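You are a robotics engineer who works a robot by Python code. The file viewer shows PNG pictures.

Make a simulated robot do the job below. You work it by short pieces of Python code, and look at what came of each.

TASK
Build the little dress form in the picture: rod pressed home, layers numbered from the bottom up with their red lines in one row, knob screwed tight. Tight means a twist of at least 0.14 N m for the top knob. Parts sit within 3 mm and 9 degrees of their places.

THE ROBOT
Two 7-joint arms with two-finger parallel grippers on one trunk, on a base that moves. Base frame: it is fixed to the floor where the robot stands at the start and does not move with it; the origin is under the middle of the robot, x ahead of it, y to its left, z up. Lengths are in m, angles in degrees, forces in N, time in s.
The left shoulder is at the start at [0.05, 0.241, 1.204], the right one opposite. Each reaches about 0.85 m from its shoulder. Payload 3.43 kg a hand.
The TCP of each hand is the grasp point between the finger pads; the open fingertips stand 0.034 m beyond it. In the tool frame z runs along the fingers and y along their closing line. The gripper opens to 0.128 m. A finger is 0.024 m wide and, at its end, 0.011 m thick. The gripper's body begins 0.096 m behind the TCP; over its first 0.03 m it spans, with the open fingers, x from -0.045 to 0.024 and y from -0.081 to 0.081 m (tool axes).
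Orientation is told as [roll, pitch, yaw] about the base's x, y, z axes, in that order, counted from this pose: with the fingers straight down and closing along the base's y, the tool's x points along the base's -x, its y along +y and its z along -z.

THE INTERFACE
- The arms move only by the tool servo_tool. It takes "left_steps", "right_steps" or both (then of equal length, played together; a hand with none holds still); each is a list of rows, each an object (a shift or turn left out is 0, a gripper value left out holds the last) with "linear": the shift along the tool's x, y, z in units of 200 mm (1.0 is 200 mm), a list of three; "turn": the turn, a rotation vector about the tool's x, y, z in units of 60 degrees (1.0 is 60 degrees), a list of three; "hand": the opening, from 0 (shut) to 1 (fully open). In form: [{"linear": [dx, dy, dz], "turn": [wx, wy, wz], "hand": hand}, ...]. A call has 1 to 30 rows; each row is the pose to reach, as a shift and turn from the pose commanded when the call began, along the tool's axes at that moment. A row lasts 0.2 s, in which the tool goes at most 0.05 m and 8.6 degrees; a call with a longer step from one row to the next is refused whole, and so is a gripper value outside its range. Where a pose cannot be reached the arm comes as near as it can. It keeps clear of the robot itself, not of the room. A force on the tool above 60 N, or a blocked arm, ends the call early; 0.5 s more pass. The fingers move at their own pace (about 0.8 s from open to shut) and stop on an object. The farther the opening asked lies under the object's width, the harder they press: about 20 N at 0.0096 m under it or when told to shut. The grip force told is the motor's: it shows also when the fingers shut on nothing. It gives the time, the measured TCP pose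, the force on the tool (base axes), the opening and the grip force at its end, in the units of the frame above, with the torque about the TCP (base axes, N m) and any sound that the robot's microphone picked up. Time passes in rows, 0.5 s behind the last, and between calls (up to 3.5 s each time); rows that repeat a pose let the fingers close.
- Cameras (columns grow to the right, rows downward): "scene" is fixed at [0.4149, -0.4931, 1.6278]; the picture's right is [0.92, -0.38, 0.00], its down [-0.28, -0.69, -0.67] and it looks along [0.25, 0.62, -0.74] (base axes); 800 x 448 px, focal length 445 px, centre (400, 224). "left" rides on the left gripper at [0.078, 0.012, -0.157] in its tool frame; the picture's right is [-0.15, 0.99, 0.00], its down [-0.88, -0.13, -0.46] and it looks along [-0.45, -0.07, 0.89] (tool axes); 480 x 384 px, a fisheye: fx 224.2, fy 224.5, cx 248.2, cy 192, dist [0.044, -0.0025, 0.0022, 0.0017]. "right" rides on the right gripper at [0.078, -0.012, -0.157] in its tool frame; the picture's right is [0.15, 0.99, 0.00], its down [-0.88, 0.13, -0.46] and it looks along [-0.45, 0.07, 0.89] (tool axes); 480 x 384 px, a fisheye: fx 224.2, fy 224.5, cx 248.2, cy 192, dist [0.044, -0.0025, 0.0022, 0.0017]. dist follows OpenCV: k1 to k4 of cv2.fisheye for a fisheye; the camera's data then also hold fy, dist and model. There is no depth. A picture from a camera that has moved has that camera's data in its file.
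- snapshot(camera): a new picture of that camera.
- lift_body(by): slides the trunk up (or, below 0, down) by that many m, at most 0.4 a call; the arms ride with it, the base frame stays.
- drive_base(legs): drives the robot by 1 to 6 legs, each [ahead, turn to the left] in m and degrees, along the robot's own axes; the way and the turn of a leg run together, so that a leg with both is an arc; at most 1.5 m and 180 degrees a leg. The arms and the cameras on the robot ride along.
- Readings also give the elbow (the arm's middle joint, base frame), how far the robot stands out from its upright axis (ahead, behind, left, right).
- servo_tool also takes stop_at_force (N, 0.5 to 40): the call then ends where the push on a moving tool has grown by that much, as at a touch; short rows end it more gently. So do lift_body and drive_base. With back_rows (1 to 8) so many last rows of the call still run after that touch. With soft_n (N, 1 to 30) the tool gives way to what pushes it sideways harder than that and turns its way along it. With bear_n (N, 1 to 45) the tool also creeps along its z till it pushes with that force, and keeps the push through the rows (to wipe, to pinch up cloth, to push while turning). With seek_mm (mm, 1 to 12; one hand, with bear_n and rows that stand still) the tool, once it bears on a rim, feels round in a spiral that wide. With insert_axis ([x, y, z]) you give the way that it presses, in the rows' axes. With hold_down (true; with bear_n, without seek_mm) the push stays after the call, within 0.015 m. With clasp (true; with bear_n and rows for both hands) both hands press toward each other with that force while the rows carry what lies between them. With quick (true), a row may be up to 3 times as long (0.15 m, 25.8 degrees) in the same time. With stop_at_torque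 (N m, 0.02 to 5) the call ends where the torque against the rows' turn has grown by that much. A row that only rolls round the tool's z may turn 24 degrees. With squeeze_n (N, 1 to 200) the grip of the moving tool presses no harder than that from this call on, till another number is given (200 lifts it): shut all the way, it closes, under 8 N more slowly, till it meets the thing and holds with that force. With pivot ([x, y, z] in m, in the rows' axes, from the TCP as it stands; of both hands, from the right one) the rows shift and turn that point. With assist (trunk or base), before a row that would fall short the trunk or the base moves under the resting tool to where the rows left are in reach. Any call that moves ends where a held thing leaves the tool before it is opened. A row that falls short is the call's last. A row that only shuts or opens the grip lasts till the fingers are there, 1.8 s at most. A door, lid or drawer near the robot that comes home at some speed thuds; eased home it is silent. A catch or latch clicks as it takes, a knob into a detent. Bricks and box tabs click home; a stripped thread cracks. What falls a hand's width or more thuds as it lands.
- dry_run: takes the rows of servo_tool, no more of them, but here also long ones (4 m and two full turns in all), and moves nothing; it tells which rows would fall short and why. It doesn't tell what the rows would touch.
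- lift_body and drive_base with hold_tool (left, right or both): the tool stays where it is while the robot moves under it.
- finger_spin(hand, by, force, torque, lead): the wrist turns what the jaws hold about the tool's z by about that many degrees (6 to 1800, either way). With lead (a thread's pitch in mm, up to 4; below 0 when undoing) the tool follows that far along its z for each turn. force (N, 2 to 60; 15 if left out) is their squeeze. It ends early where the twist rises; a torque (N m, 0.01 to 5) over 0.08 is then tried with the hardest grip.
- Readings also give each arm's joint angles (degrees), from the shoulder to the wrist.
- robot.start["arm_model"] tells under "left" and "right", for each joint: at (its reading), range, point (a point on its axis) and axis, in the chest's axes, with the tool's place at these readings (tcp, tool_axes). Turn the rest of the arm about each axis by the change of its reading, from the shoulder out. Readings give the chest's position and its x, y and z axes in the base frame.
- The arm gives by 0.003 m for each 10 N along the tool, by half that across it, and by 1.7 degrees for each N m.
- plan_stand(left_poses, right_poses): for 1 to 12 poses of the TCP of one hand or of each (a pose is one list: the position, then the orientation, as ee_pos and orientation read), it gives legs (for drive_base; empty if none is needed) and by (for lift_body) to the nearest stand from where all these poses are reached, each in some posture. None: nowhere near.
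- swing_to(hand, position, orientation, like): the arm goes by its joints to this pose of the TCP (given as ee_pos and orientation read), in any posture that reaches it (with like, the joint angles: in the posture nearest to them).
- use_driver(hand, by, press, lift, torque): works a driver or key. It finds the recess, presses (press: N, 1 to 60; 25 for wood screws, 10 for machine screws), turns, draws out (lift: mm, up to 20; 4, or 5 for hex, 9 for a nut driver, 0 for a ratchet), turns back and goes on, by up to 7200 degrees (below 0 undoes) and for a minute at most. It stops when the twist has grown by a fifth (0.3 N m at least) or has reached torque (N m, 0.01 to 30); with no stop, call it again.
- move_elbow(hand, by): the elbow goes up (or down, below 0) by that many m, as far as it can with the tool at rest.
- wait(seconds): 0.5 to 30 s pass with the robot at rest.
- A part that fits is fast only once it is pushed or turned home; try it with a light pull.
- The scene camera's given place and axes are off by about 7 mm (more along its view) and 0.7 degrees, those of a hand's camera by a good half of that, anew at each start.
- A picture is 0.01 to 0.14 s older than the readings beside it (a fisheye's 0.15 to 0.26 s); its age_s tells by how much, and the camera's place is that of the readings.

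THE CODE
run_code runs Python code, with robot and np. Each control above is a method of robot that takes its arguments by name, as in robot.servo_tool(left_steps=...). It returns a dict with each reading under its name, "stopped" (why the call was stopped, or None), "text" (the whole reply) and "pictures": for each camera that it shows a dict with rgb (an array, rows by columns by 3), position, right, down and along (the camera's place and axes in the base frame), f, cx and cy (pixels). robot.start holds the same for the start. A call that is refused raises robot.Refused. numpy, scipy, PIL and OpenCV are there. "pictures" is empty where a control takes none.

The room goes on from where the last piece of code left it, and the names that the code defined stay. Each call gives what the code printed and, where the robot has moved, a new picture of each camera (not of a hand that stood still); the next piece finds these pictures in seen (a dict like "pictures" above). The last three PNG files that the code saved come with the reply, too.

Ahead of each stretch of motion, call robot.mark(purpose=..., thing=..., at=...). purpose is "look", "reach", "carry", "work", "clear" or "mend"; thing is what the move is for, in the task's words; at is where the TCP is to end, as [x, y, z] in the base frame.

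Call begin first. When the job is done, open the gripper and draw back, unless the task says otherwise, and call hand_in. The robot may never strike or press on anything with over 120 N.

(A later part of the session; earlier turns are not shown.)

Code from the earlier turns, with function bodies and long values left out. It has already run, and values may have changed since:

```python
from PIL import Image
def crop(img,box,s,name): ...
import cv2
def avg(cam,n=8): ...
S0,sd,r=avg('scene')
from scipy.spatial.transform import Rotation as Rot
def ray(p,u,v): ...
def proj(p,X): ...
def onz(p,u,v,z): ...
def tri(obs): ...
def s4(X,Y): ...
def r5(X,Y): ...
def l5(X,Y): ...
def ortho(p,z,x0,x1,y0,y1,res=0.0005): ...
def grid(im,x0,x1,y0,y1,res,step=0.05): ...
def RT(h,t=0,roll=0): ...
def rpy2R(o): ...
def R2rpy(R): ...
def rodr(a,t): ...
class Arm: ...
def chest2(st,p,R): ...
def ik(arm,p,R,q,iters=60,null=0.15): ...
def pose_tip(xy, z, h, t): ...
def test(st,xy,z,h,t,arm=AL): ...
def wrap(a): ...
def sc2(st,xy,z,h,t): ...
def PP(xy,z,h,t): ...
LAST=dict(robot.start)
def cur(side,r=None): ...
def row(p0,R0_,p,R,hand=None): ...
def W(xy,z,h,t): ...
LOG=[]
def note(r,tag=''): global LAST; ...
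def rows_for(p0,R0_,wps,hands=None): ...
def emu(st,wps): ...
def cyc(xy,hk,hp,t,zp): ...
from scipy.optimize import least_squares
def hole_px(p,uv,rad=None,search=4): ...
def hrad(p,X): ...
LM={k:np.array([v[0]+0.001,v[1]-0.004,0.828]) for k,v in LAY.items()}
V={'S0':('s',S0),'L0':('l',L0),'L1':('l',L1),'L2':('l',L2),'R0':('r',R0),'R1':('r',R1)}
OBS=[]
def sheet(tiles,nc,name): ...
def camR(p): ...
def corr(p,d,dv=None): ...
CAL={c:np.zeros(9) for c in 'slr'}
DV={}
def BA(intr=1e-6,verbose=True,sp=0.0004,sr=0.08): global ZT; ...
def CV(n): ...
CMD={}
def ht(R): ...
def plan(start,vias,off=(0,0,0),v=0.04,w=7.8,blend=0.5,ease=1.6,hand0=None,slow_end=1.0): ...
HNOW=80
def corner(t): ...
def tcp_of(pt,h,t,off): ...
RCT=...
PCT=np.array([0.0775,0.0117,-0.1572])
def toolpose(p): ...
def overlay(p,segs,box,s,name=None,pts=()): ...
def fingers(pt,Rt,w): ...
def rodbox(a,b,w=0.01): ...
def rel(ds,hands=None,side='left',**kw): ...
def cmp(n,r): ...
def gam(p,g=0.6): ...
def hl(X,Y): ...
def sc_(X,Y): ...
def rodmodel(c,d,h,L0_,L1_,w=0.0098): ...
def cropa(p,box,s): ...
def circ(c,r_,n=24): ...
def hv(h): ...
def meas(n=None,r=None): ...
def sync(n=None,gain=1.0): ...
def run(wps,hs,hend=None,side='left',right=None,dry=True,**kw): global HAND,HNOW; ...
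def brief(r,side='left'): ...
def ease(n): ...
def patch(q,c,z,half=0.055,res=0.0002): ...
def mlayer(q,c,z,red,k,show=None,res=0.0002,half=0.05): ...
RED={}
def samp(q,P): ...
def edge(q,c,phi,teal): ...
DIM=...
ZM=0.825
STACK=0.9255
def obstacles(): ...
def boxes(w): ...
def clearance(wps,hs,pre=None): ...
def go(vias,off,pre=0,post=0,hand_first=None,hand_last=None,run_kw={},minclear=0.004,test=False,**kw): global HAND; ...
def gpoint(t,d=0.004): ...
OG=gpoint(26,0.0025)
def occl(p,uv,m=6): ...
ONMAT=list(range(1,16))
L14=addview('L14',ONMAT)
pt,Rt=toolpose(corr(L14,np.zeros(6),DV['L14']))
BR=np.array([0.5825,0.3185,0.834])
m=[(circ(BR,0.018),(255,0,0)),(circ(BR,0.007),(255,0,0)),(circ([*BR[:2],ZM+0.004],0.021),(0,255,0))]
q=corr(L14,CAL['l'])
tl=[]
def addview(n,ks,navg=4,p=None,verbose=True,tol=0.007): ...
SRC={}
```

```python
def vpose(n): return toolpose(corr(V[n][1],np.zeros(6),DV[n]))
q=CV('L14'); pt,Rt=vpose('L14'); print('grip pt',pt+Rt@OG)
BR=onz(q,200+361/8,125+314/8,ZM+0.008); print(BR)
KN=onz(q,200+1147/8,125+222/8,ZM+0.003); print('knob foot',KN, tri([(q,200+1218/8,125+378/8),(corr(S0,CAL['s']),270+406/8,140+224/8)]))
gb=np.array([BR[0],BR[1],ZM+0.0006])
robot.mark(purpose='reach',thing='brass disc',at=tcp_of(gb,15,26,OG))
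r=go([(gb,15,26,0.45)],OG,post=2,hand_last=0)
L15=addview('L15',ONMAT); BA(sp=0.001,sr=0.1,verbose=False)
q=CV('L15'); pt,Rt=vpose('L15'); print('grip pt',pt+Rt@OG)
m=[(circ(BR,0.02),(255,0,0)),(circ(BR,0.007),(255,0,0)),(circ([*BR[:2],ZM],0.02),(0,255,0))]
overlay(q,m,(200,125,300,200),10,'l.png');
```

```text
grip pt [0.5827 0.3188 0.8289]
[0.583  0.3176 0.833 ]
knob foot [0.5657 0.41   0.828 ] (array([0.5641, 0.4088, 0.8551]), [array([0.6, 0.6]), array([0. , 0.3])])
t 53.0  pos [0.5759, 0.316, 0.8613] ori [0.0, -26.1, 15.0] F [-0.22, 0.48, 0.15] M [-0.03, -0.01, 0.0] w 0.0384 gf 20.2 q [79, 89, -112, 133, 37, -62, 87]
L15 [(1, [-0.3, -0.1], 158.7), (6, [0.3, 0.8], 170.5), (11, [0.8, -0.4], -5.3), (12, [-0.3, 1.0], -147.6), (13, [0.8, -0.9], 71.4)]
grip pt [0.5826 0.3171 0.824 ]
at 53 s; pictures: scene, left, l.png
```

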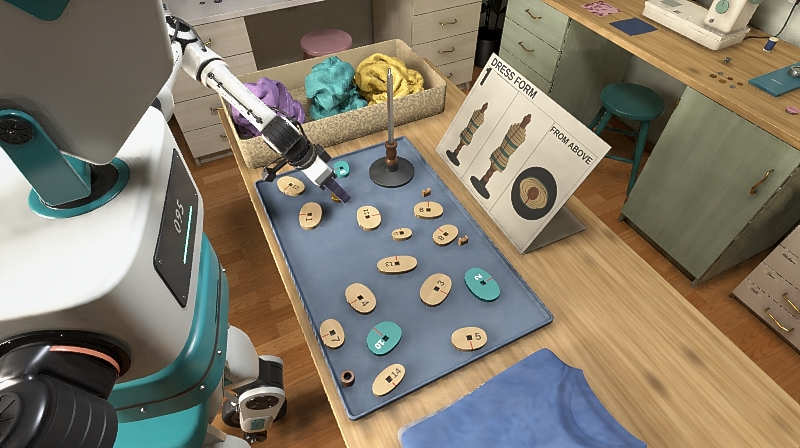

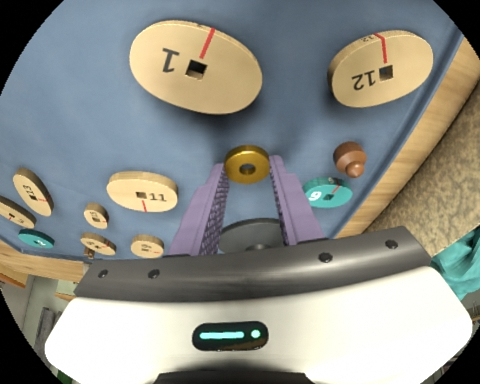

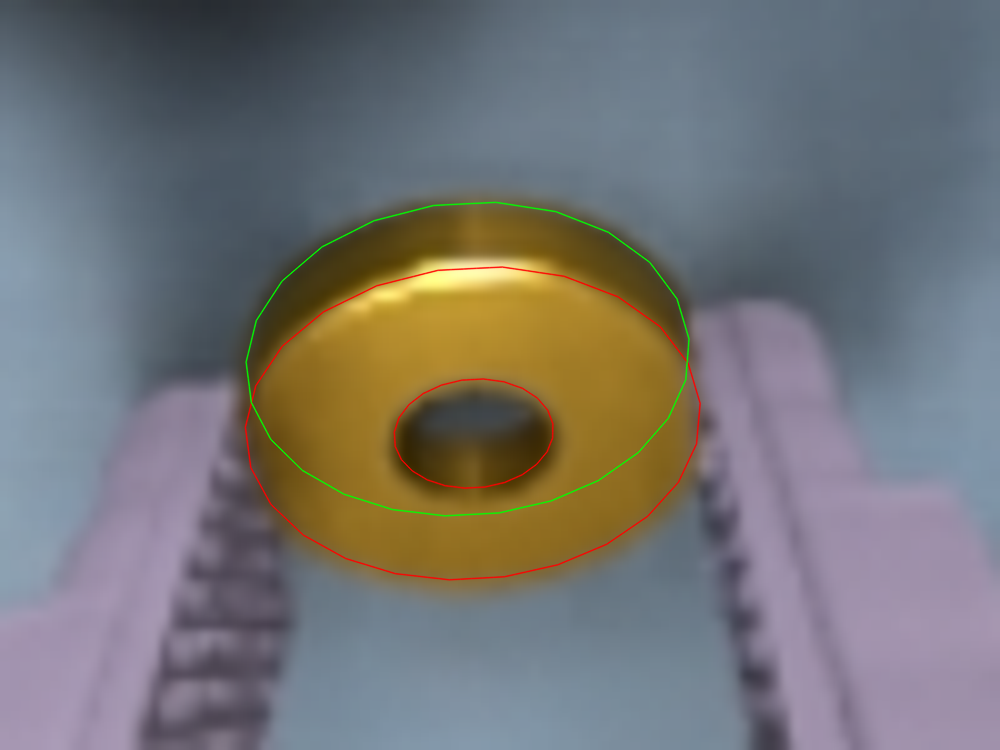

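```python
hb=onz(q,200+476/10,125+440/10,ZM+0.008); OB=Rt.T@(hb-[0,0,0.008]-pt); UP=Rt.T@np.array([0,0,1.]); print(hb,OB,OG)
WHELD=0.04; AX=np.array([0.7432,0.352]); AXB=np.array([0.7425,0.3522]); ZTIP=1.131
p0,R_=CMD['left']; b0=p0+R_@OB; tgt=np.array([*AX,ZTIP+0.012])
robot.mark(purpose='carry',thing='brass disc',at=tcp_of(tgt,15,26,OB))
r=go([(b0+[0.005,0,0.07],15,26),([0.68,0.335,1.18],15,26),(tgt+[0,0,0.025],15,26),(tgt,15,26)],OB,slow_end=1.3)
def hovershow(shape,th,box=(185,60,305,200),name='l.png'):
    global LH,SH
    LH,_,_=avg('left',5); SH,_,_=avg('scene',4)
    q=corr(LH,CAL['l']); pt,Rt=toolpose(LH); pc,Rc=CMD['left']
    print('hover: cam-cmd',np.round((pt-pc)*1000,1),'read-cmd',np.round((cur('left')[0]-pc)*1000,1),np.degrees(Rot.from_matrix(Rt@Rc.T).as_rotvec()).round(2))
    # picture re-posed to the commanded pose
    P=dict(LH); P['position']=pc+Rc@PCT; P['right'],P['down'],P['along']=(Rc@RCT).T; q=corr(P,CAL['l']); S=corr(SH,CAL['s'])
    T=np.array([*AX,ZTIP]); b=pc+Rc@OB; up=Rc@UP
    m=rodmodel(T,[0,0,1],23,STACK-ZTIP,-0.022,0.0092)+[(circ(T,0.0027),(0,255,0)),(circ(T-[0,0,0.016],0.0027),(0,255,0))]+shape(b,up)
    a=overlay(q,m,box,6); bb=overlay(S,m,(362,40,422,110),12)
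    Image.fromarray(np.hstack([a,bb])).save(name); return q,S
q,S=hovershow(lambda b,up:[(circ(b,0.02),(255,255,0)),(circ(b+0.008*up,0.007),(255,255,0)),(circ(b+0.008*up,0.02),(255,255,0))],0.008)
```

```text
[0.5837 0.3178 0.833 ] [0.0082 0.0005 0.0347] [0.0098 0.     0.0351]
near {'f+': (16, 14, [0.74, 0.35, 1.13]), 'f-': (17, 14, [0.74, 0.35, 1.13])} rows 14
t 56.2  pos [0.7375, 0.3481, 1.1755] ori [0.0, -25.9, 14.9] F [0.3, -0.1, -0.7] M [0.0, 0.02, -0.01] w 0.0384 gf 20.1 q [110, 70, -83, 95, 79, -98, 46]
hover: cam-cmd [ 0.8 -0.6 -1.8] read-cmd [ 1.8 -1.4 -2.3] [ 0.05  0.08 -0.12]
at 56 s; pictures: scene, left, l.png
```

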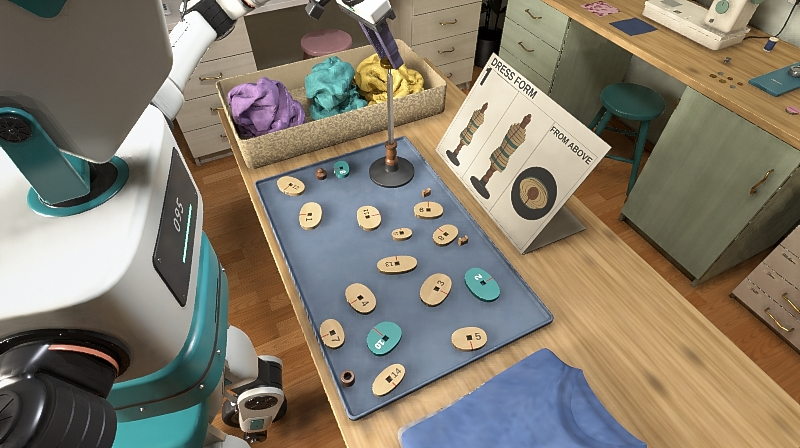

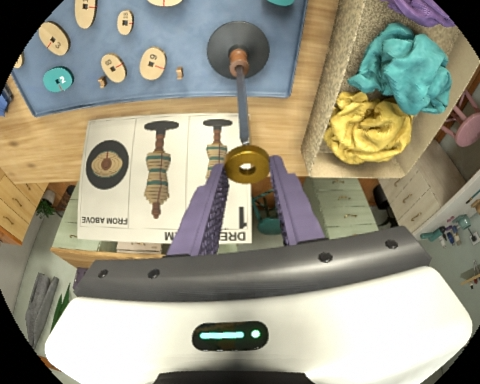

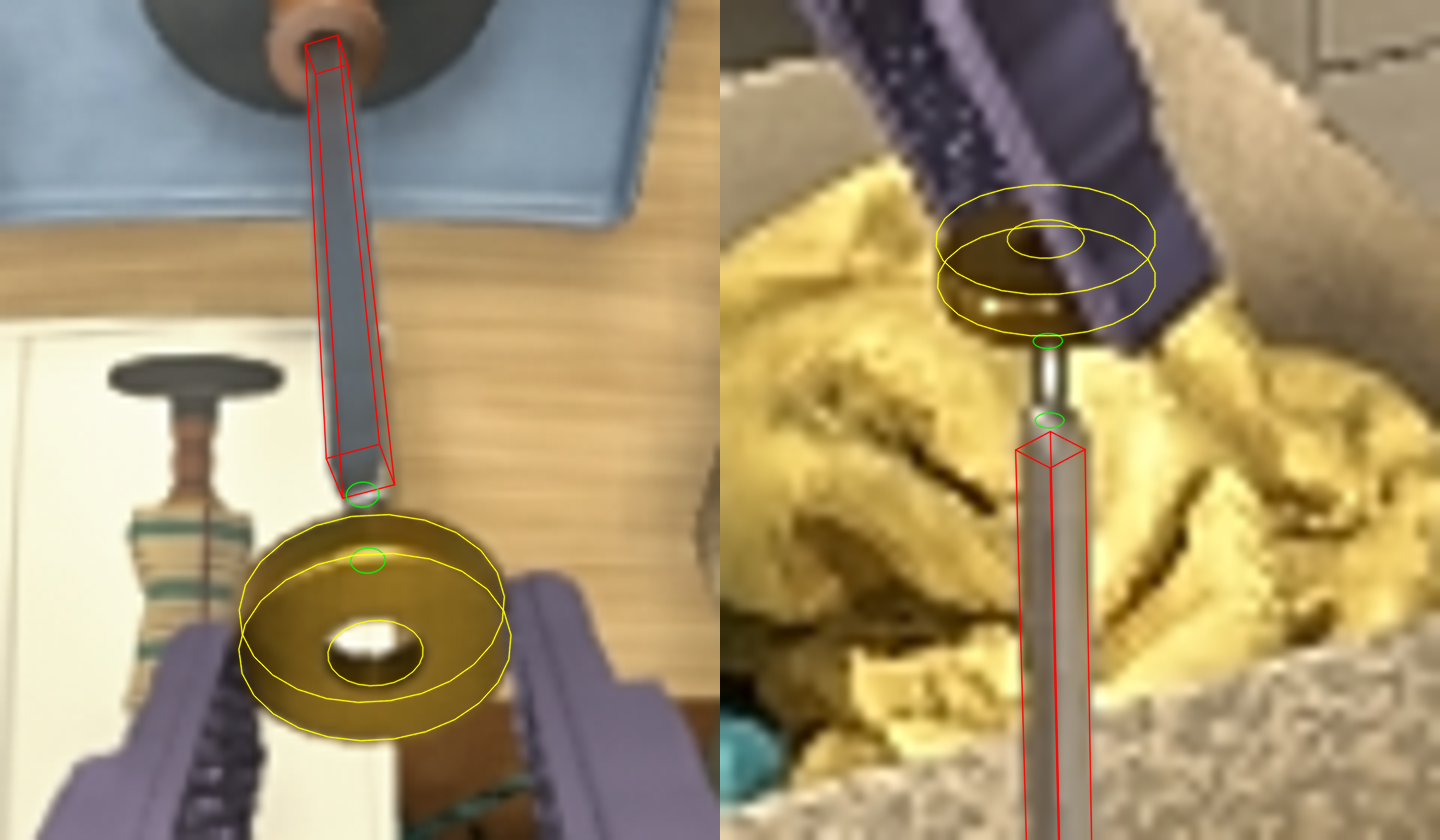

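```python
def place(seat,corr_xy=(0,0),guard=4.0,thread_to=None,thing='',dz=0.0):
    """held part's bottom (tool point OB) from the hover down to the seat"""
    p0,R_=CMD['left']; b=p0+R_@OB; c=np.array([*corr_xy,0.0])
    robot.mark(purpose='carry',thing=thing,at=[float(a) for a in p0+c+[0,0,seat-b[2]]])
    z1=ZTIP-0.034 if thread_to is None else thread_to
    short=z1-seat<0.035
    if short: z1=seat+dz
    L=b[2]-z1; n=int(np.ceil(L/0.005)); ds=[c*min(1,(i+1)/1.5)+[0,0,-L*(i+1)/n] for i in range(n)]
    if short: ds+=[ds[-1]]*2
    r=rel(ds,stop_at_force=guard)
    if r['stopped'] or short: return r
    p0,R_=CMD['left']; b=p0+R_@OB; L=b[2]-seat-dz; n=max(5,int(np.ceil(L/0.018))+1)
    lean=np.array([*(AXB-AX),0])*L/(ZTIP-0.9)
    s=np.arange(1,n+1)/n; s=1-(1-s**1.35)**2.0
    ds=[lean*a+[0,0,-L*a] for a in s]; ds+=[ds[-1]]*2
    return rel(ds)
r=place(0.9255,thing='brass disc',dz=0.0005)
p,R_=cur('left'); print('bottom read',p+R_@OB,'cmd',CMD['left'][0]+CMD['left'][1]@OB)
L16=addview('L16',ONMAT); BA(sp=0.001,sr=0.1,verbose=False); q=CV('L16'); pt,Rt=vpose('L16'); print('vision',pt+Rt@OB)
S7,_,_=avg('scene',4)
b=pt+Rt@OB; m=[(circ(b,0.02),(255,255,0)),(circ(b+[0,0,0.008],0.02),(255,255,0))]
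Image.fromarray(np.hstack([overlay(q,m,(205,105,295,195),6),overlay(corr(S7,CAL['s']),[],(365,125,419,179),10)])).save('l.png')
```

```text
t 58.6  pos [0.7375, 0.3496, 1.1313] ori [0.0, -25.9, 14.9] F [0.0, 0.7, 0.1] M [0.01, 0.0, 0.0] w 0.0384 gf 20.2 q [105, 73, -84, 99, 77, -92, 49]
t 61.3  pos [0.7342, 0.3496, 0.9605] ori [-0.1, -26.1, 14.9] F [2.74, 0.47, 0.67] M [0.02, -0.1, 0.01] w 0.0384 gf 20.4 q [88, 77, -95, 104, 65, -68, 58]
bottom read [0.7418 0.352  0.9257] cmd [0.7427 0.3521 0.926 ]
L16 [(6, [1.0, -1.9], 170.5), (8, [0.5, -0.6], 110.5), (9, [0.6, -0.8], 66.1), (15, [1.1, -0.7], 78.0)]
vision [0.7425 0.3522 0.9249]
at 61 s; pictures: scene, left, l.png
```

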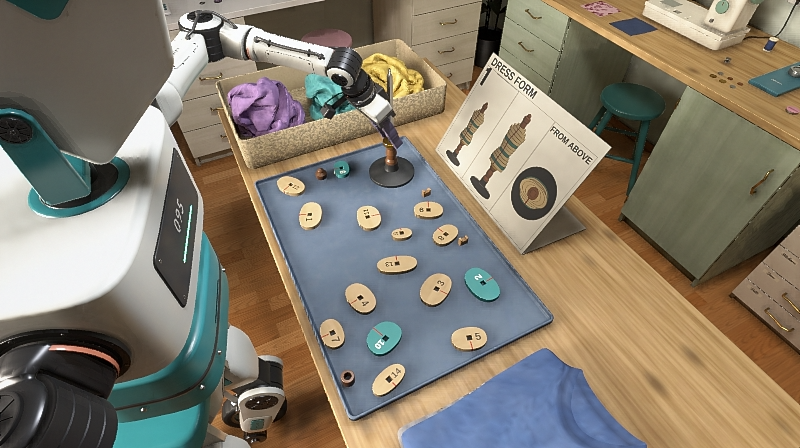

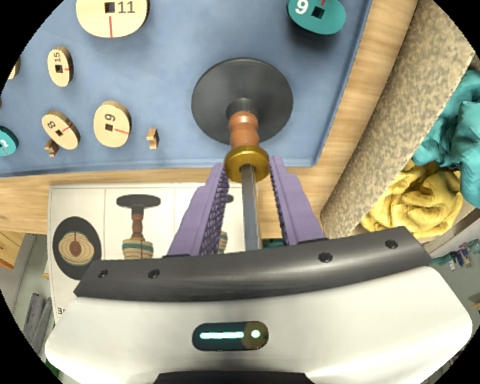

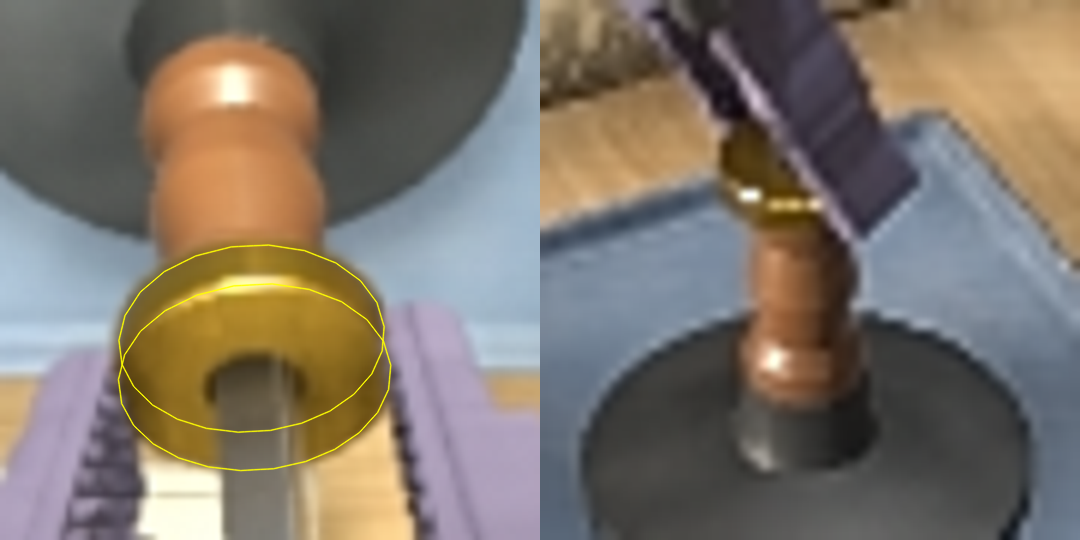

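```python
AXB=np.array([0.7433,0.3522]); AX=np.array([0.7433,0.352]); STACK=0.9335
RED.update({1:158.7,12:-147.6,6:170.5,11:-4.8,9:65.7,14:-68.5,7:-177.5})
def foot(k,major,m):
    f,b,a=[x/1000 for x in DIM[k]]; u=hv(RED[k]+(90 if major else 0)); w=hv(RED[k]+(180 if major else 90))
    c=LM[k]*[1,1,0]+(f-b)/2*hv(RED[k]); hw=a if major else (f+b)/2; out=[]
    for sg in (1,-1):
        out.append([c+sg*(hw+m+d)*u+e*w+[0,0,ZM+0.002] for d,e in[(0,-.012),(0,.012),(.011,.012),(.011,-.012),(0,-.012)]])
    return out
tl=[]
for k,n in [(5,'L2'),(6,'L0'),(6,'L15'),(7,'L2'),(8,'L2'),(9,'L16'),(14,'L11'),(14,'L2'),(12,'L15'),(10,'L2')]:
    q=CV(n); c=LM[k]; half=0.07; res=0.0004
    im=patch(q,c,ZM+0.004,half,res).copy()
    for major,col in ((0,(0,255,0)),(1,(255,0,255))):
        for poly in foot(k,major,0.005):
            cv2.polylines(im,[np.int32([[(half+c[1]-p[1])/res,(half+c[0]-p[0])/res] for p in poly])],False,col,1,cv2.LINE_AA)
    cv2.putText(im,'%d %s'%(k,n),(4,16),0,0.55,(255,255,0),1); tl.append(im[:350,:350])
sheet(tl,5,'t.png')
```

```text
at 61 s; pictures: t.png
```

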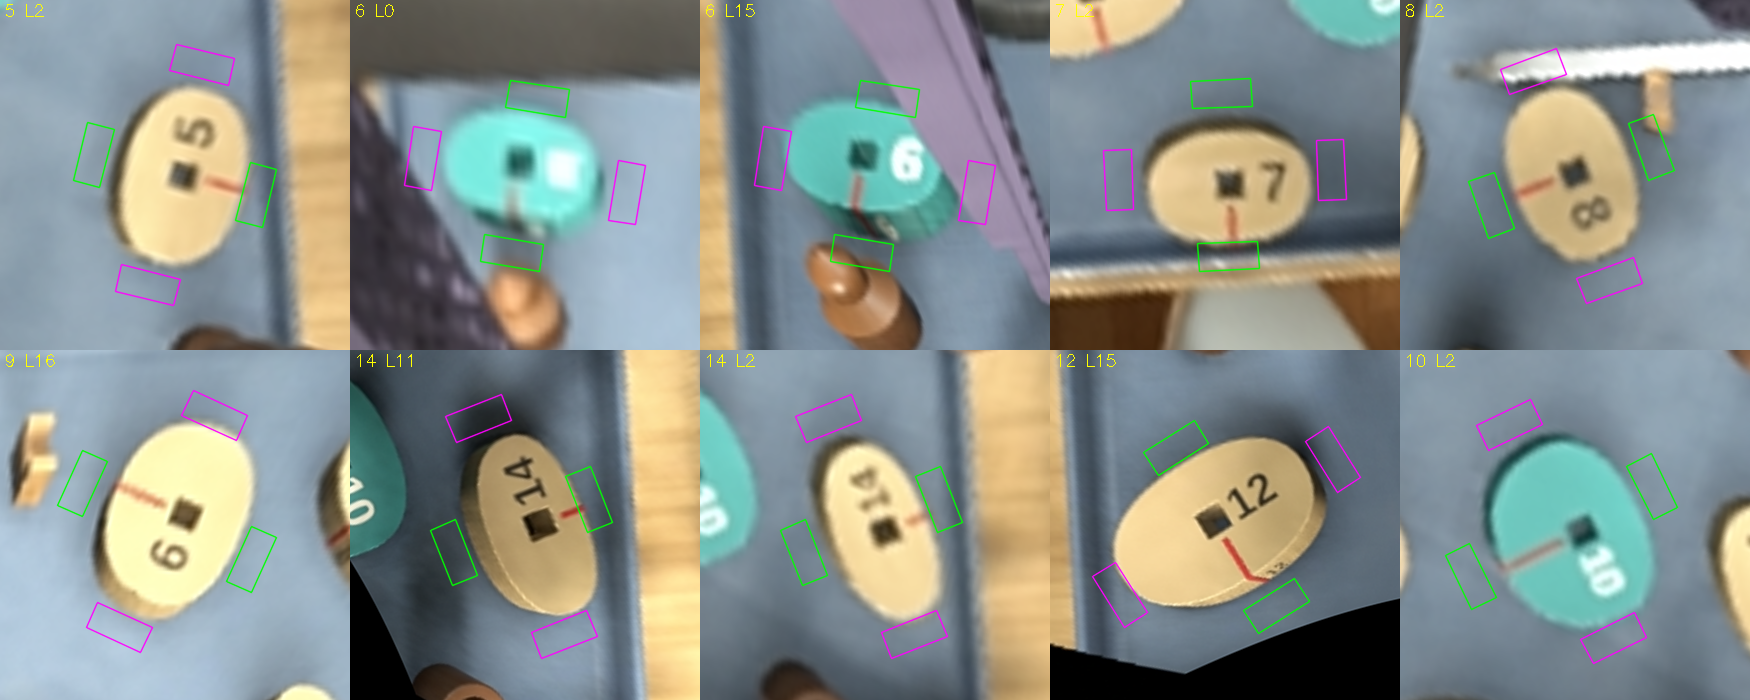

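```python
TH=0.010; RFIN=-67.0; NV=[20]
def sync(n=None,gain=0.25,quiet=False):
    p1,R1_=cur('left'); p=p1; R_=R1_
    if n is not None and sum(o[0]==n for o in OBS)>=3:
        p2,R2_=vpose(n); p=(p1+p2)/2; R_=Rot.from_matrix([R1_,R2_]).mean().as_matrix()
    p0,R0_=CMD['left']; dv=Rot.from_matrix(R_@R0_.T).as_rotvec()
    if not quiet: print('sync',np.round((p-p0)*1000,1),np.degrees(dv).round(2))
    CMD['left']=(p0+gain*(p-p0),Rot.from_rotvec(gain*dv).as_matrix()@R0_)
def pnp(n):
    """refine one view's pose against the map"""
    p=V[n][1]; ob=[o for o in OBS if o[0]==n]; pr=cur('left')[0]-toolpose(p)[0]; pm=CMD['left'][0]-toolpose(p)[0]
    mu=np.r_[(pr+pm)/3,0,0,0]
    def res(d):
        out=[(d-mu)/np.r_[[0.0008]*3,[np.radians(0.1)]*3]]
        if ob: out.append((proj(corr(p,CAL['l'],d),np.array([LM[o[1]] for o in ob]))-np.array([o[2] for o in ob])).ravel()/0.25)
        return np.concatenate(out)
    DV[n]=least_squares(res,mu,loss='soft_l1',x_scale=0.001).x
def look(verbose=False):
    NV[0]+=1; n='L%d'%NV[0]; addview(n,ONMAT,verbose=verbose); pnp(n); return n
def release(thing,off,back,w_open,up=0.01,hb=None):
    global WHELD
    p0,R_=CMD['left']; h,t=ht(R_); h=HNOW+wrap(h-HNOW); g0=p0+R_@off; e=g0-back*hv(h if hb is None else hb)+[0,0,up]
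    robot.mark(purpose='clear',thing=thing,at=tcp_of(e,h,t,off))
    r=go([(e,h,t,w_open/0.128)],off,pre=1,hand_first=w_open/0.128,v=0.03,minclear=-0.012); WHELD=0
    return r
def gcentre(k):
    f,b,a=[x/1000 for x in DIM[k]]; return LM[k]*[1,1,0]+(f-b)/2*hv(RED[k])
def gwidth(k,h):
    f,b,a=[x/1000 for x in DIM[k]]; return 2*a if abs(np.cos(np.radians(h-RED[k])))>0.7 else f+b
def grasp(k,h,t,vias,m=0.009,shift=(0,0,0),test=False,**kw):
    global OG,WHELD
    OG=gpoint(t); g=gcentre(k)+[0,0,ZM+0.001]+np.array(shift); hd=min(1,(gwidth(k,h)+2*m)/0.128)
    robot.mark(purpose='reach',thing='layer %d'%k,at=tcp_of(g,h,t,OG))
    r=go([(*v,hd) for v in vias]+[(g+[0,0,0.055],h,t,hd),(g,h,t,hd)],OG,post=2,hand_last=0,slow_end=1.8,test=test,**kw)
    if r: WHELD=r['left_width']
    return r
def inhand(k):
    global OB,UP,DRED
    if k in ONMAT: ONMAT.remove(k)
    n=look(); q=CV(n); pt,Rt=vpose(n); tl=[]
    c,rd,sd=mlayer(q,LM[k],ZT,RED[k],k,tl); OB=Rt.T@(c-[0,0,TH]-pt); UP=Rt.T@np.array([0,0,1.]); DRED=wrap(rd-ht(Rt)[0])
    print('in hand: moved',np.round((c-LM[k])[:2]*1000,1),'turned %.1f side %.1f'%(wrap(rd-RED[k]),sd*1000),'OB',OB,'DRED %.1f'%DRED,'corner z %.4f'%(pt+Rt@OG)[2],'marks',sum(o[0]==n for o in OBS))
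    sync(n,0.2); return tl[0],np.linalg.norm(c-LM[k])<0.004 and abs(wrap(rd-RED[k]))<5 and 0.0092<sd<0.012
r=release('brass disc',OG,0.06,0.058)
h=wrap(RED[1]+90)
r=grasp(1,h,26,[([0.6,0.3,0.93],-45,26)])
if r:
    t1,ok=inhand(1); print(ok); Image.fromarray(t1).save('t.png')
```

```text
near {'f+': (17, 1, [0.74, 0.35, 0.91]), 'f-': (17, 1, [0.74, 0.35, 0.91]), 'body': (3, 1, [0.74, 0.35, 1.07])} rows 5
t 63.2  pos [0.6764, 0.3349, 0.9698] ori [0.3, -25.8, 14.7] F [0.4, 0.1, 0.3] M [0.01, -0.03, 0.02] w 0.0583 gf 0.1 q [88, 83, -93, 119, 63, -73, 64]
t 68.7  pos [0.4983, 0.2846, 0.8613] ori [-0.1, -26.2, -111.3] F [-0.15, -0.11, -0.35] M [0.01, -0.03, -0.03] w 0.053 gf 19.9 q [77, 93, -104, 115, 107, -62, -89]
in hand: moved [-1.4  0.6] turned 3.5 side 10.1 OB [ 0.0083 -0.0019  0.0358] DRED -86.4 corner z 0.8249 marks 3
sync [-1.4  1.2 -0.8] [-0.2   0.19 -0.06]
True
at 69 s; pictures: scene, left, t.png
```

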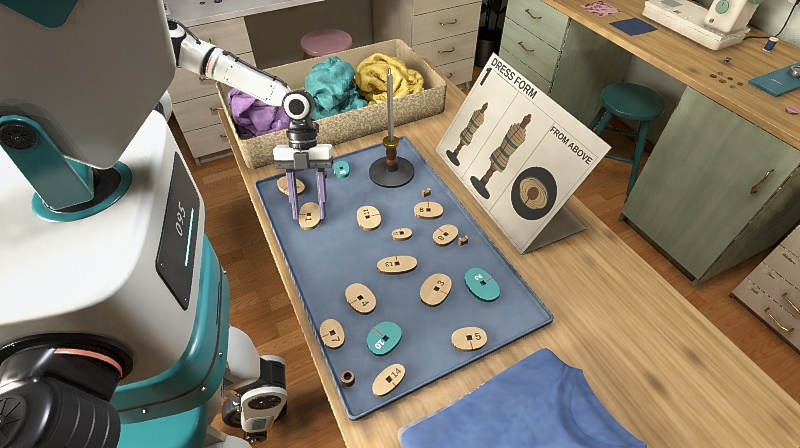

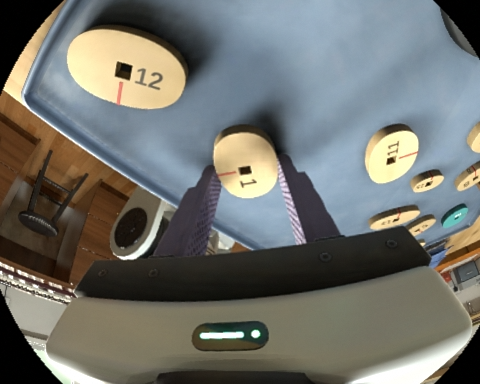

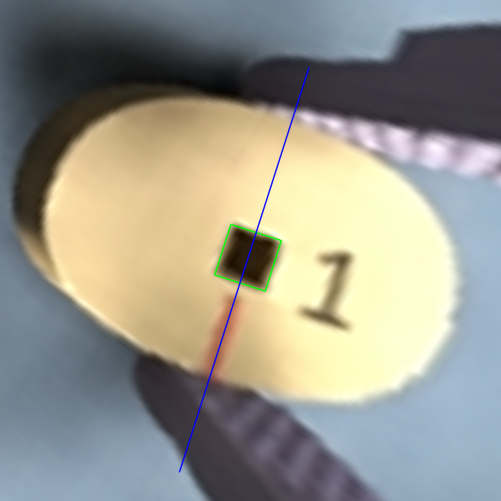

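```python
def lshape(k):
    f,b_,a=[x/1000 for x in DIM[k]]
    def sh(b,up):
        pc,Rc=CMD['left']; rd=ht(Rc)[0]+DRED; u=hv(rd); w=hv(rd+90); u=u-up*(u@up); w=w-up*(w@up); top=b+TH*up; ex=2/2.25
        out=[top+((f+b_)/2*np.sign(np.cos(s))*abs(np.cos(s))**ex+(f-b_)/2)*u+a*np.sign(np.sin(s))*abs(np.sin(s))**ex*w for s in np.linspace(0,2*np.pi,41)]
        sq=[top+0.0052*(i*u+j*w) for i,j in[(1,1),(1,-1),(-1,-1),(-1,1),(1,1)]]
        return [(out,(255,0,255)),(sq,(0,255,255)),([top+0.007*u,top+f*u],(0,0,255))]
    return sh
def carry(k,t,vias,hp=None,hover=0.012,test=False,lift=0.07,**kw):
    p0,R_=CMD['left']; b0=p0+R_@OB; h0=HNOW+wrap(ht(R_)[0]-HNOW)
    hf=RFIN-DRED; hf=hp+wrap(hf-hp)
    tgt=np.array([*AX,ZTIP+hover])
    robot.mark(purpose='carry',thing='layer %d'%k,at=tcp_of(tgt,hf,t,OB))
    vs=[(b0+[0,0,lift],h0,t)]+[(p,h0+s*(hf-h0),t) for p,s in vias]+[(tgt+[0,0,0.025],hf,t),(tgt,hf,t)]
    # the held layer must stay clear of the rod and the stack
    wps,_,_=plan(CMD['left'],vs,OB,**kw); B=np.array([p+R@OB for p,R in wps]); B=np.vstack([np.linspace(B[i],B[i+1],5) for i in range(len(B)-1)])
    low=B[:,2]<ZTIP+0.008; dmin=np.hypot(*(B[low,:2]-AX).T).min(); print('held part passes the rod at %.3f'%dmin)
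    if dmin<0.07: return None
    return go(vs,OB,slow_end=1.3,test=test,**kw)
def check(k):
    global q,S
    q,S=hovershow(lshape(k),TH,box=(185,70,305,210)); pc,Rc=CMD['left']
    top=pc+Rc@(OB+TH*UP); c,rd,sd=mlayer(q,top,top[2],ht(Rc)[0]+DRED,k); print('in hand now: shift',np.round((c-top)[:2]*1000,1),'red %.1f side %.1f'%(rd,sd*1000))
r=carry(1,26,[([0.64,0.29,1.18],0.85)],hp=23)
if r: check(1)
```

```text
held part passes the rod at 0.140
t 73.6  pos [0.7358, 0.3496, 1.1787] ori [0.0, -26.1, 19.3] F [-0.2, -0.1, -0.2] M [-0.01, 0.03, 0.01] w 0.053 gf 19.7 q [99, 67, -67, 94, 73, -105, 50]
hover: cam-cmd [ 1.5 -1.4 -1.8] read-cmd [ 0.9 -1.4 -0.1] [ 0.04 -0.22 -0.01]
in hand now: shift [-0.4  0.1] red -67.1 side 10.3
at 74 s; pictures: scene, left, l.png
```

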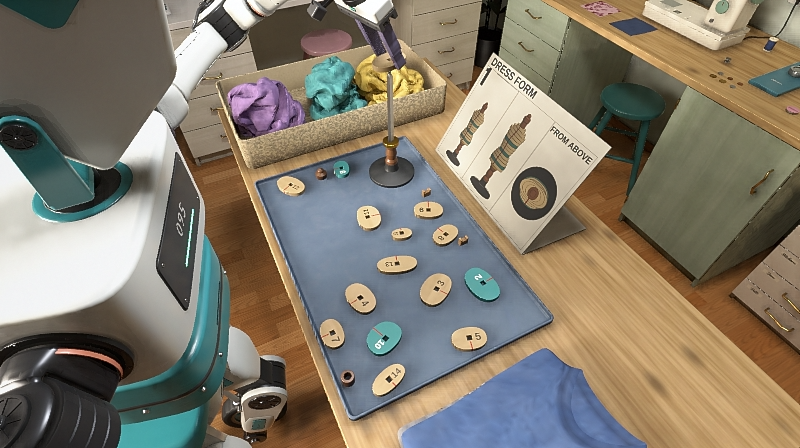

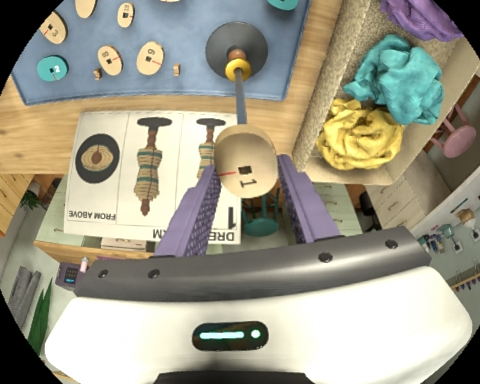

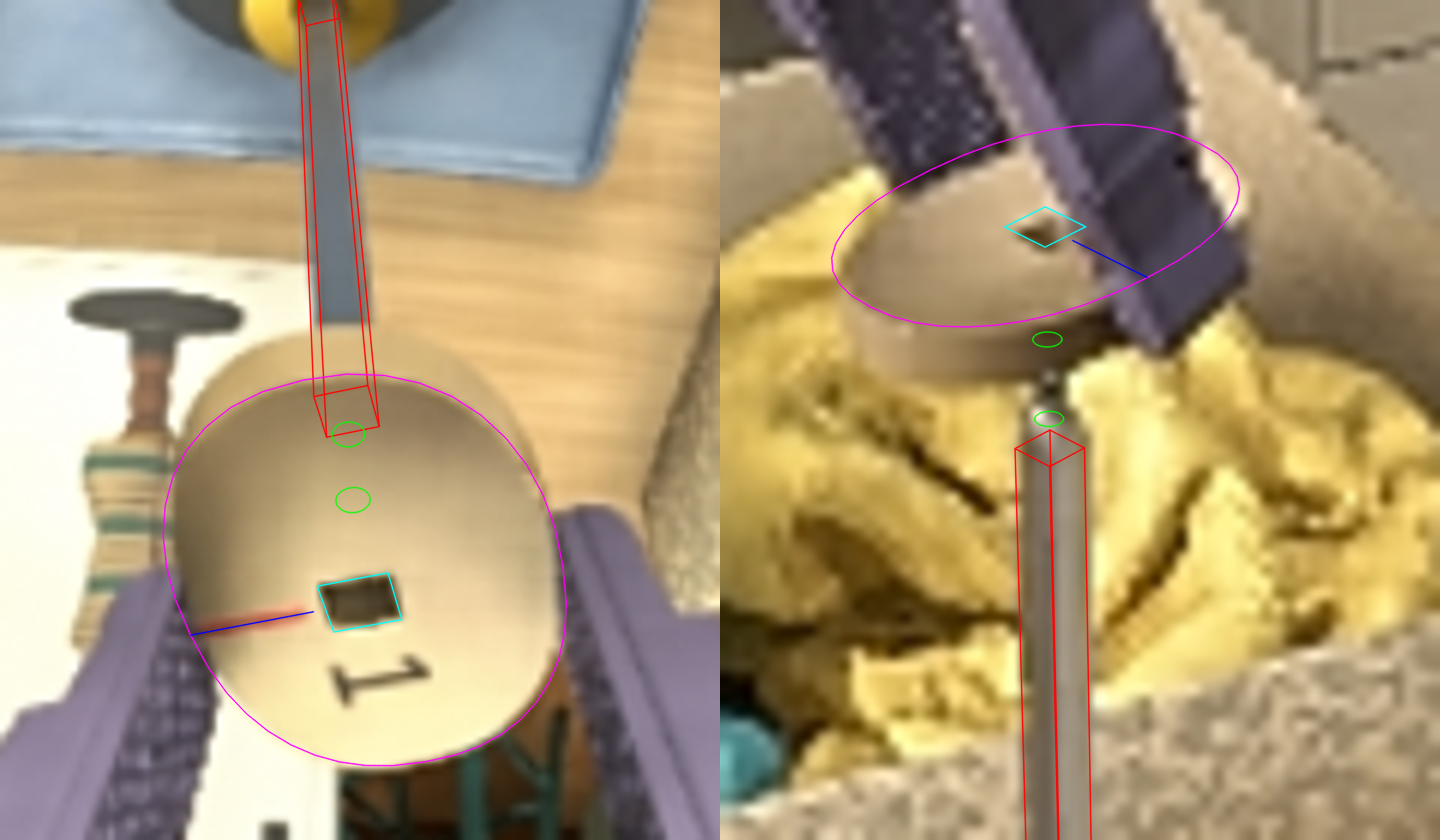

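```python
def seated(k=None):
    p,R_=cur('left'); n=look(); pt,Rt=vpose(n); pc,Rc=CMD['left']
    print('bottom read',p+R_@OB,'cmd',pc+Rc@OB,'vision',pt+Rt@OB,'marks',sum(o[0]==n for o in OBS))
    q=CV(n); Sx,_,_=avg('scene',4)
    Image.fromarray(np.hstack([cropa(V[n][1],(195,95,295,215),5),cropa(Sx,(362,65,422,185),5)])).save('l.png'); return n
r=place(STACK,(-0.0005,0.0004),thing='layer 1',dz=0.0005)
n=seated()
```

```text
t 75.8 STOP pos [0.7349, 0.3513, 1.1493] ori [0.0, -26.1, 19.3] F [1.0, -0.5, 0.4] M [0.0, -0.06, 0.0] w 0.053 gf 19.2 q [95, 70, -68, 97, 73, -101, 51]
    ['stopped in row 9 (left hand): the force on the tool changed by as much as was asked; the commanded pose now li']
bottom read [0.7433 0.3523 1.1135] cmd [0.7428 0.3524 1.1135] vision [0.7432 0.3526 1.1126] marks 4
at 76 s; pictures: scene, left, l.png
```

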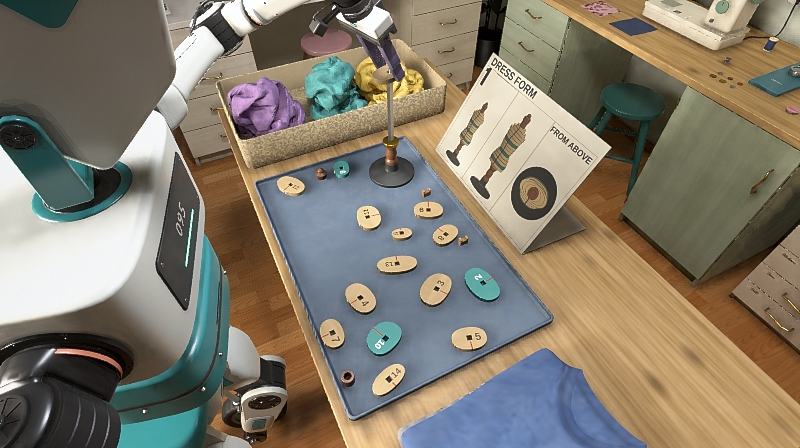

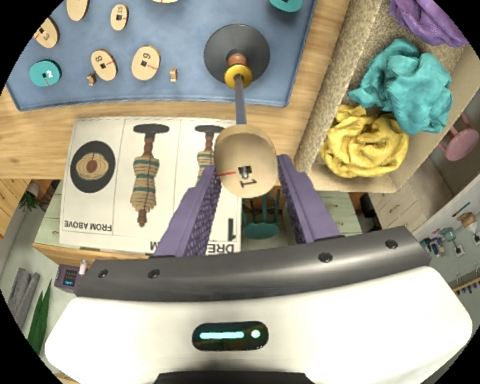

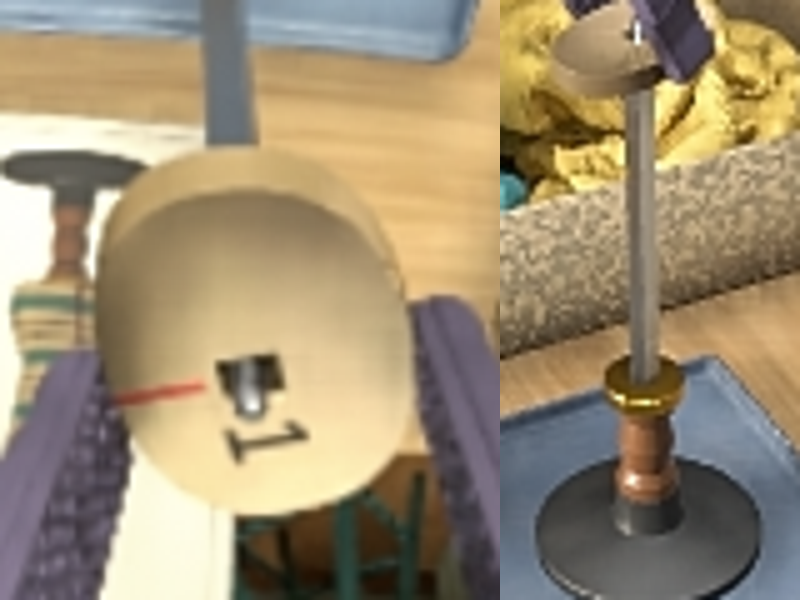

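```python
LZ,_,_=avg('left',12); q=CV(n); q['rgb']=LZ['rgb']; pt,Rt=vpose(n); top=pt+Rt@(OB+TH*UP)
m=lshape(1)(pt+Rt@OB,Rt@UP)[1:]+[(circ([*top[:2],ZTIP],0.003),(0,255,0)),(circ(top,0.003),(255,0,0))]
a=overlay(q,m,(228,158,262,192),20); b=overlay(q,[],(228,158,262,192),20)
m=rodmodel(np.array([*top[:2],ZTIP]),[0,0,1],23,STACK-ZTIP,-0.022,0.0096)
c=overlay(q,m,(222,70,256,138),10)
Image.fromarray(np.hstack([a,b,c])).save('l.png')
SZ,_,_=avg('scene',12); S=corr(SZ,CAL['s'])
# brightness across the rod in the scene camera, to find its middle edge
for z in (0.97,1.0,1.03,1.06,1.09):
    s=np.linspace(-0.012,0.012,25); d=np.array([*AX,z])-S['position']; e=np.array([d[1],-d[0],0]); e/=np.linalg.norm(e)
    print(z,samp(S,np.array([*AX,z])+s[:,None]*e).mean(1).round(0).astype(int))
print(np.degrees(np.arctan2(d[1],d[0])))
```

```text
0.97 [ 75  72  69  67  64  76  93 105 103 101 104 110 116 125 133 133 131 130 131 132 126 117 114 120 127]
1.0 [160 152 140 135 137 138 122 106 100 101 103 110 117 125 134 140 139 137 136 135 130 118 106 119 133]
1.03 [183 185 177 168 155 141 126 111  97  96  97 108 127 143 143 143 141 140 142 150 158 165 171 165 150]
1.06 [187 204 217 223 228 169 106  86  93  98  99 100 121 144 150 146 142 138 135 129 123 129 143 159 181]
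1.09 [135 139 145 141 124 110 108 107 108 110 111 113 116 123 129 127 125 120 115 133 176 209 211 212 213]
68.8227005662848
at 76 s; pictures: l.png
```

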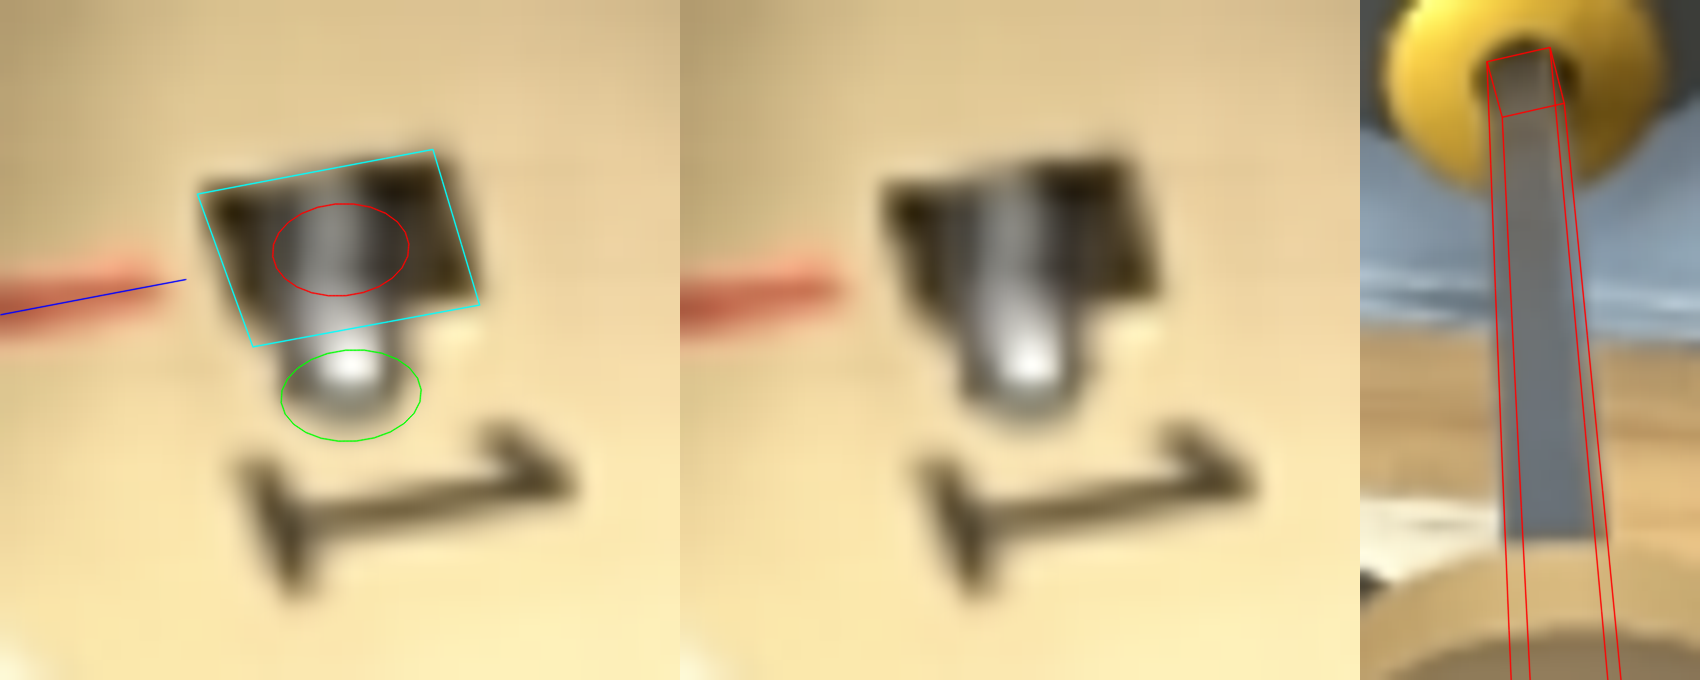

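```python
def rpatch(q,c,red,half=0.05,res=0.0002,up=None):
    s=np.arange(-half,half+res/2,res); A,Bv=np.meshgrid(s,s,indexing='ij')
    u=hv(red); w=hv(red+90)
    if up is not None: u=u-up*(u@up); w=w-up*(w@up)
    P=np.array(c)+A[...,None]*u+Bv[...,None]*w; uv=(proj(q,P)-0.5).astype(np.float32)
    return cv2.remap(q['rgb'],uv[...,0],uv[...,1],cv2.INTER_CUBIC)
a=rpatch(CV('L15'),LM[1],158.7); 
b=rpatch(q,top,-67.1)
nn='L21'; q2=CV(nn); p2,R2=vpose(nn); c=rpatch(q2,p2+R2@(OB+TH*UP),ht(R2)[0]+DRED)
def cross(im):
    im=im.copy(); 
    for x in (250,):
        im[x,::3]=(0,0,255); im[::3,x]=(0,0,255)
    for x in (224,276): im[x,200:300:2]=(0,255,0); im[200:300:2,x]=(0,255,0)
    return im
Image.fromarray(np.vstack([np.hstack([cross(x) for x in (a,c,b)]),np.hstack([((a.astype(int)+x)//2).astype(np.uint8) for x in (a[:,::-1],c,b)])])).save('l.png')
```

```text
at 76 s; pictures: l.png
```

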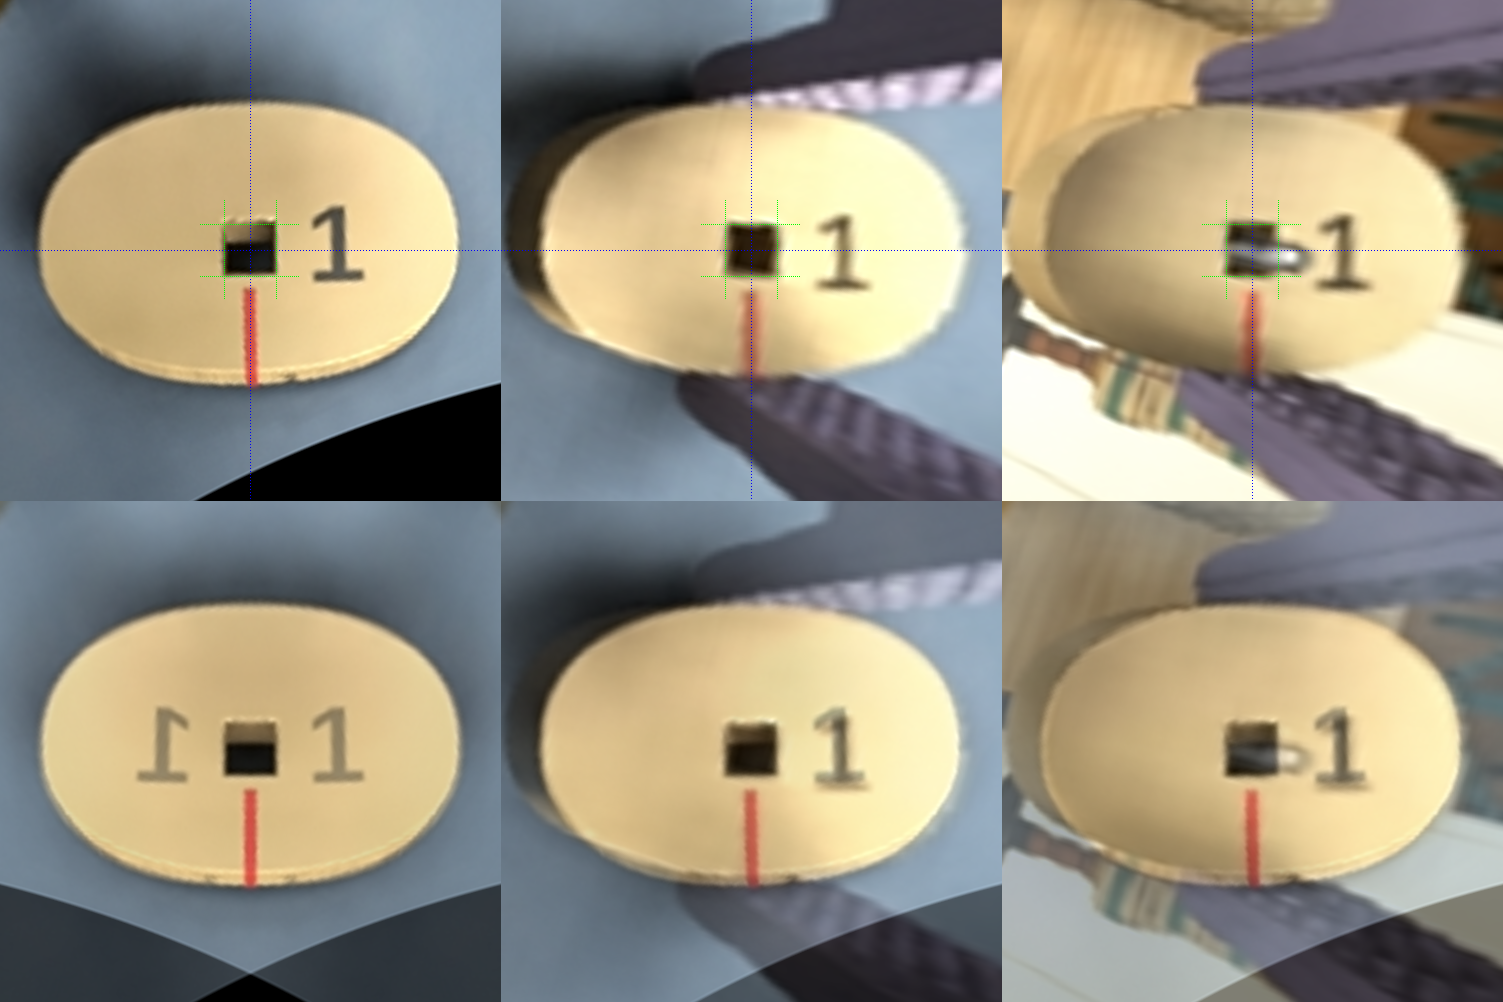

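```python
def about(pose,off,dh=0,dp=(0,0,0),roll=0):
    p,R_=pose; c=p+R_@off; Rn=Rot.from_euler('z',dh,degrees=True).as_matrix()@Rot.from_rotvec(np.radians(roll)*hv(ht(R_)[0])).as_matrix()@R_
    return (c+np.array(dp)-Rn@off,Rn)
P0=CMD['left']
wps=[about(P0,OB,2.2,(0.0002,0,0)),about(P0,OB,4.2,(0.0004,0,-0.001))]+[about(P0,OB,4.2,(0.0004,0,-0.004-0.003*i)) for i in range(7)]
robot.mark(purpose='mend',thing='layer 1',at=[float(a) for a in wps[-1][0]])
r=run(wps+[wps[-1]]*2,None,23.6,stop_at_force=5)
DRED=-90
n=seated()
```

```text
t 78.2  pos [0.7363, 0.3511, 1.1272] ori [0.2, -26.3, 23.7] F [2.24, 1.25, 1.24] M [0.05, -0.07, 0.0] w 0.053 gf 19.5 q [93, 70, -69, 99, 71, -100, 57]
bottom read [0.7447 0.3529 1.0914] cmd [0.7432 0.3524 1.0915] vision [0.7438 0.3525 1.0904] marks 4
at 78 s; pictures: scene, left, l.png
```

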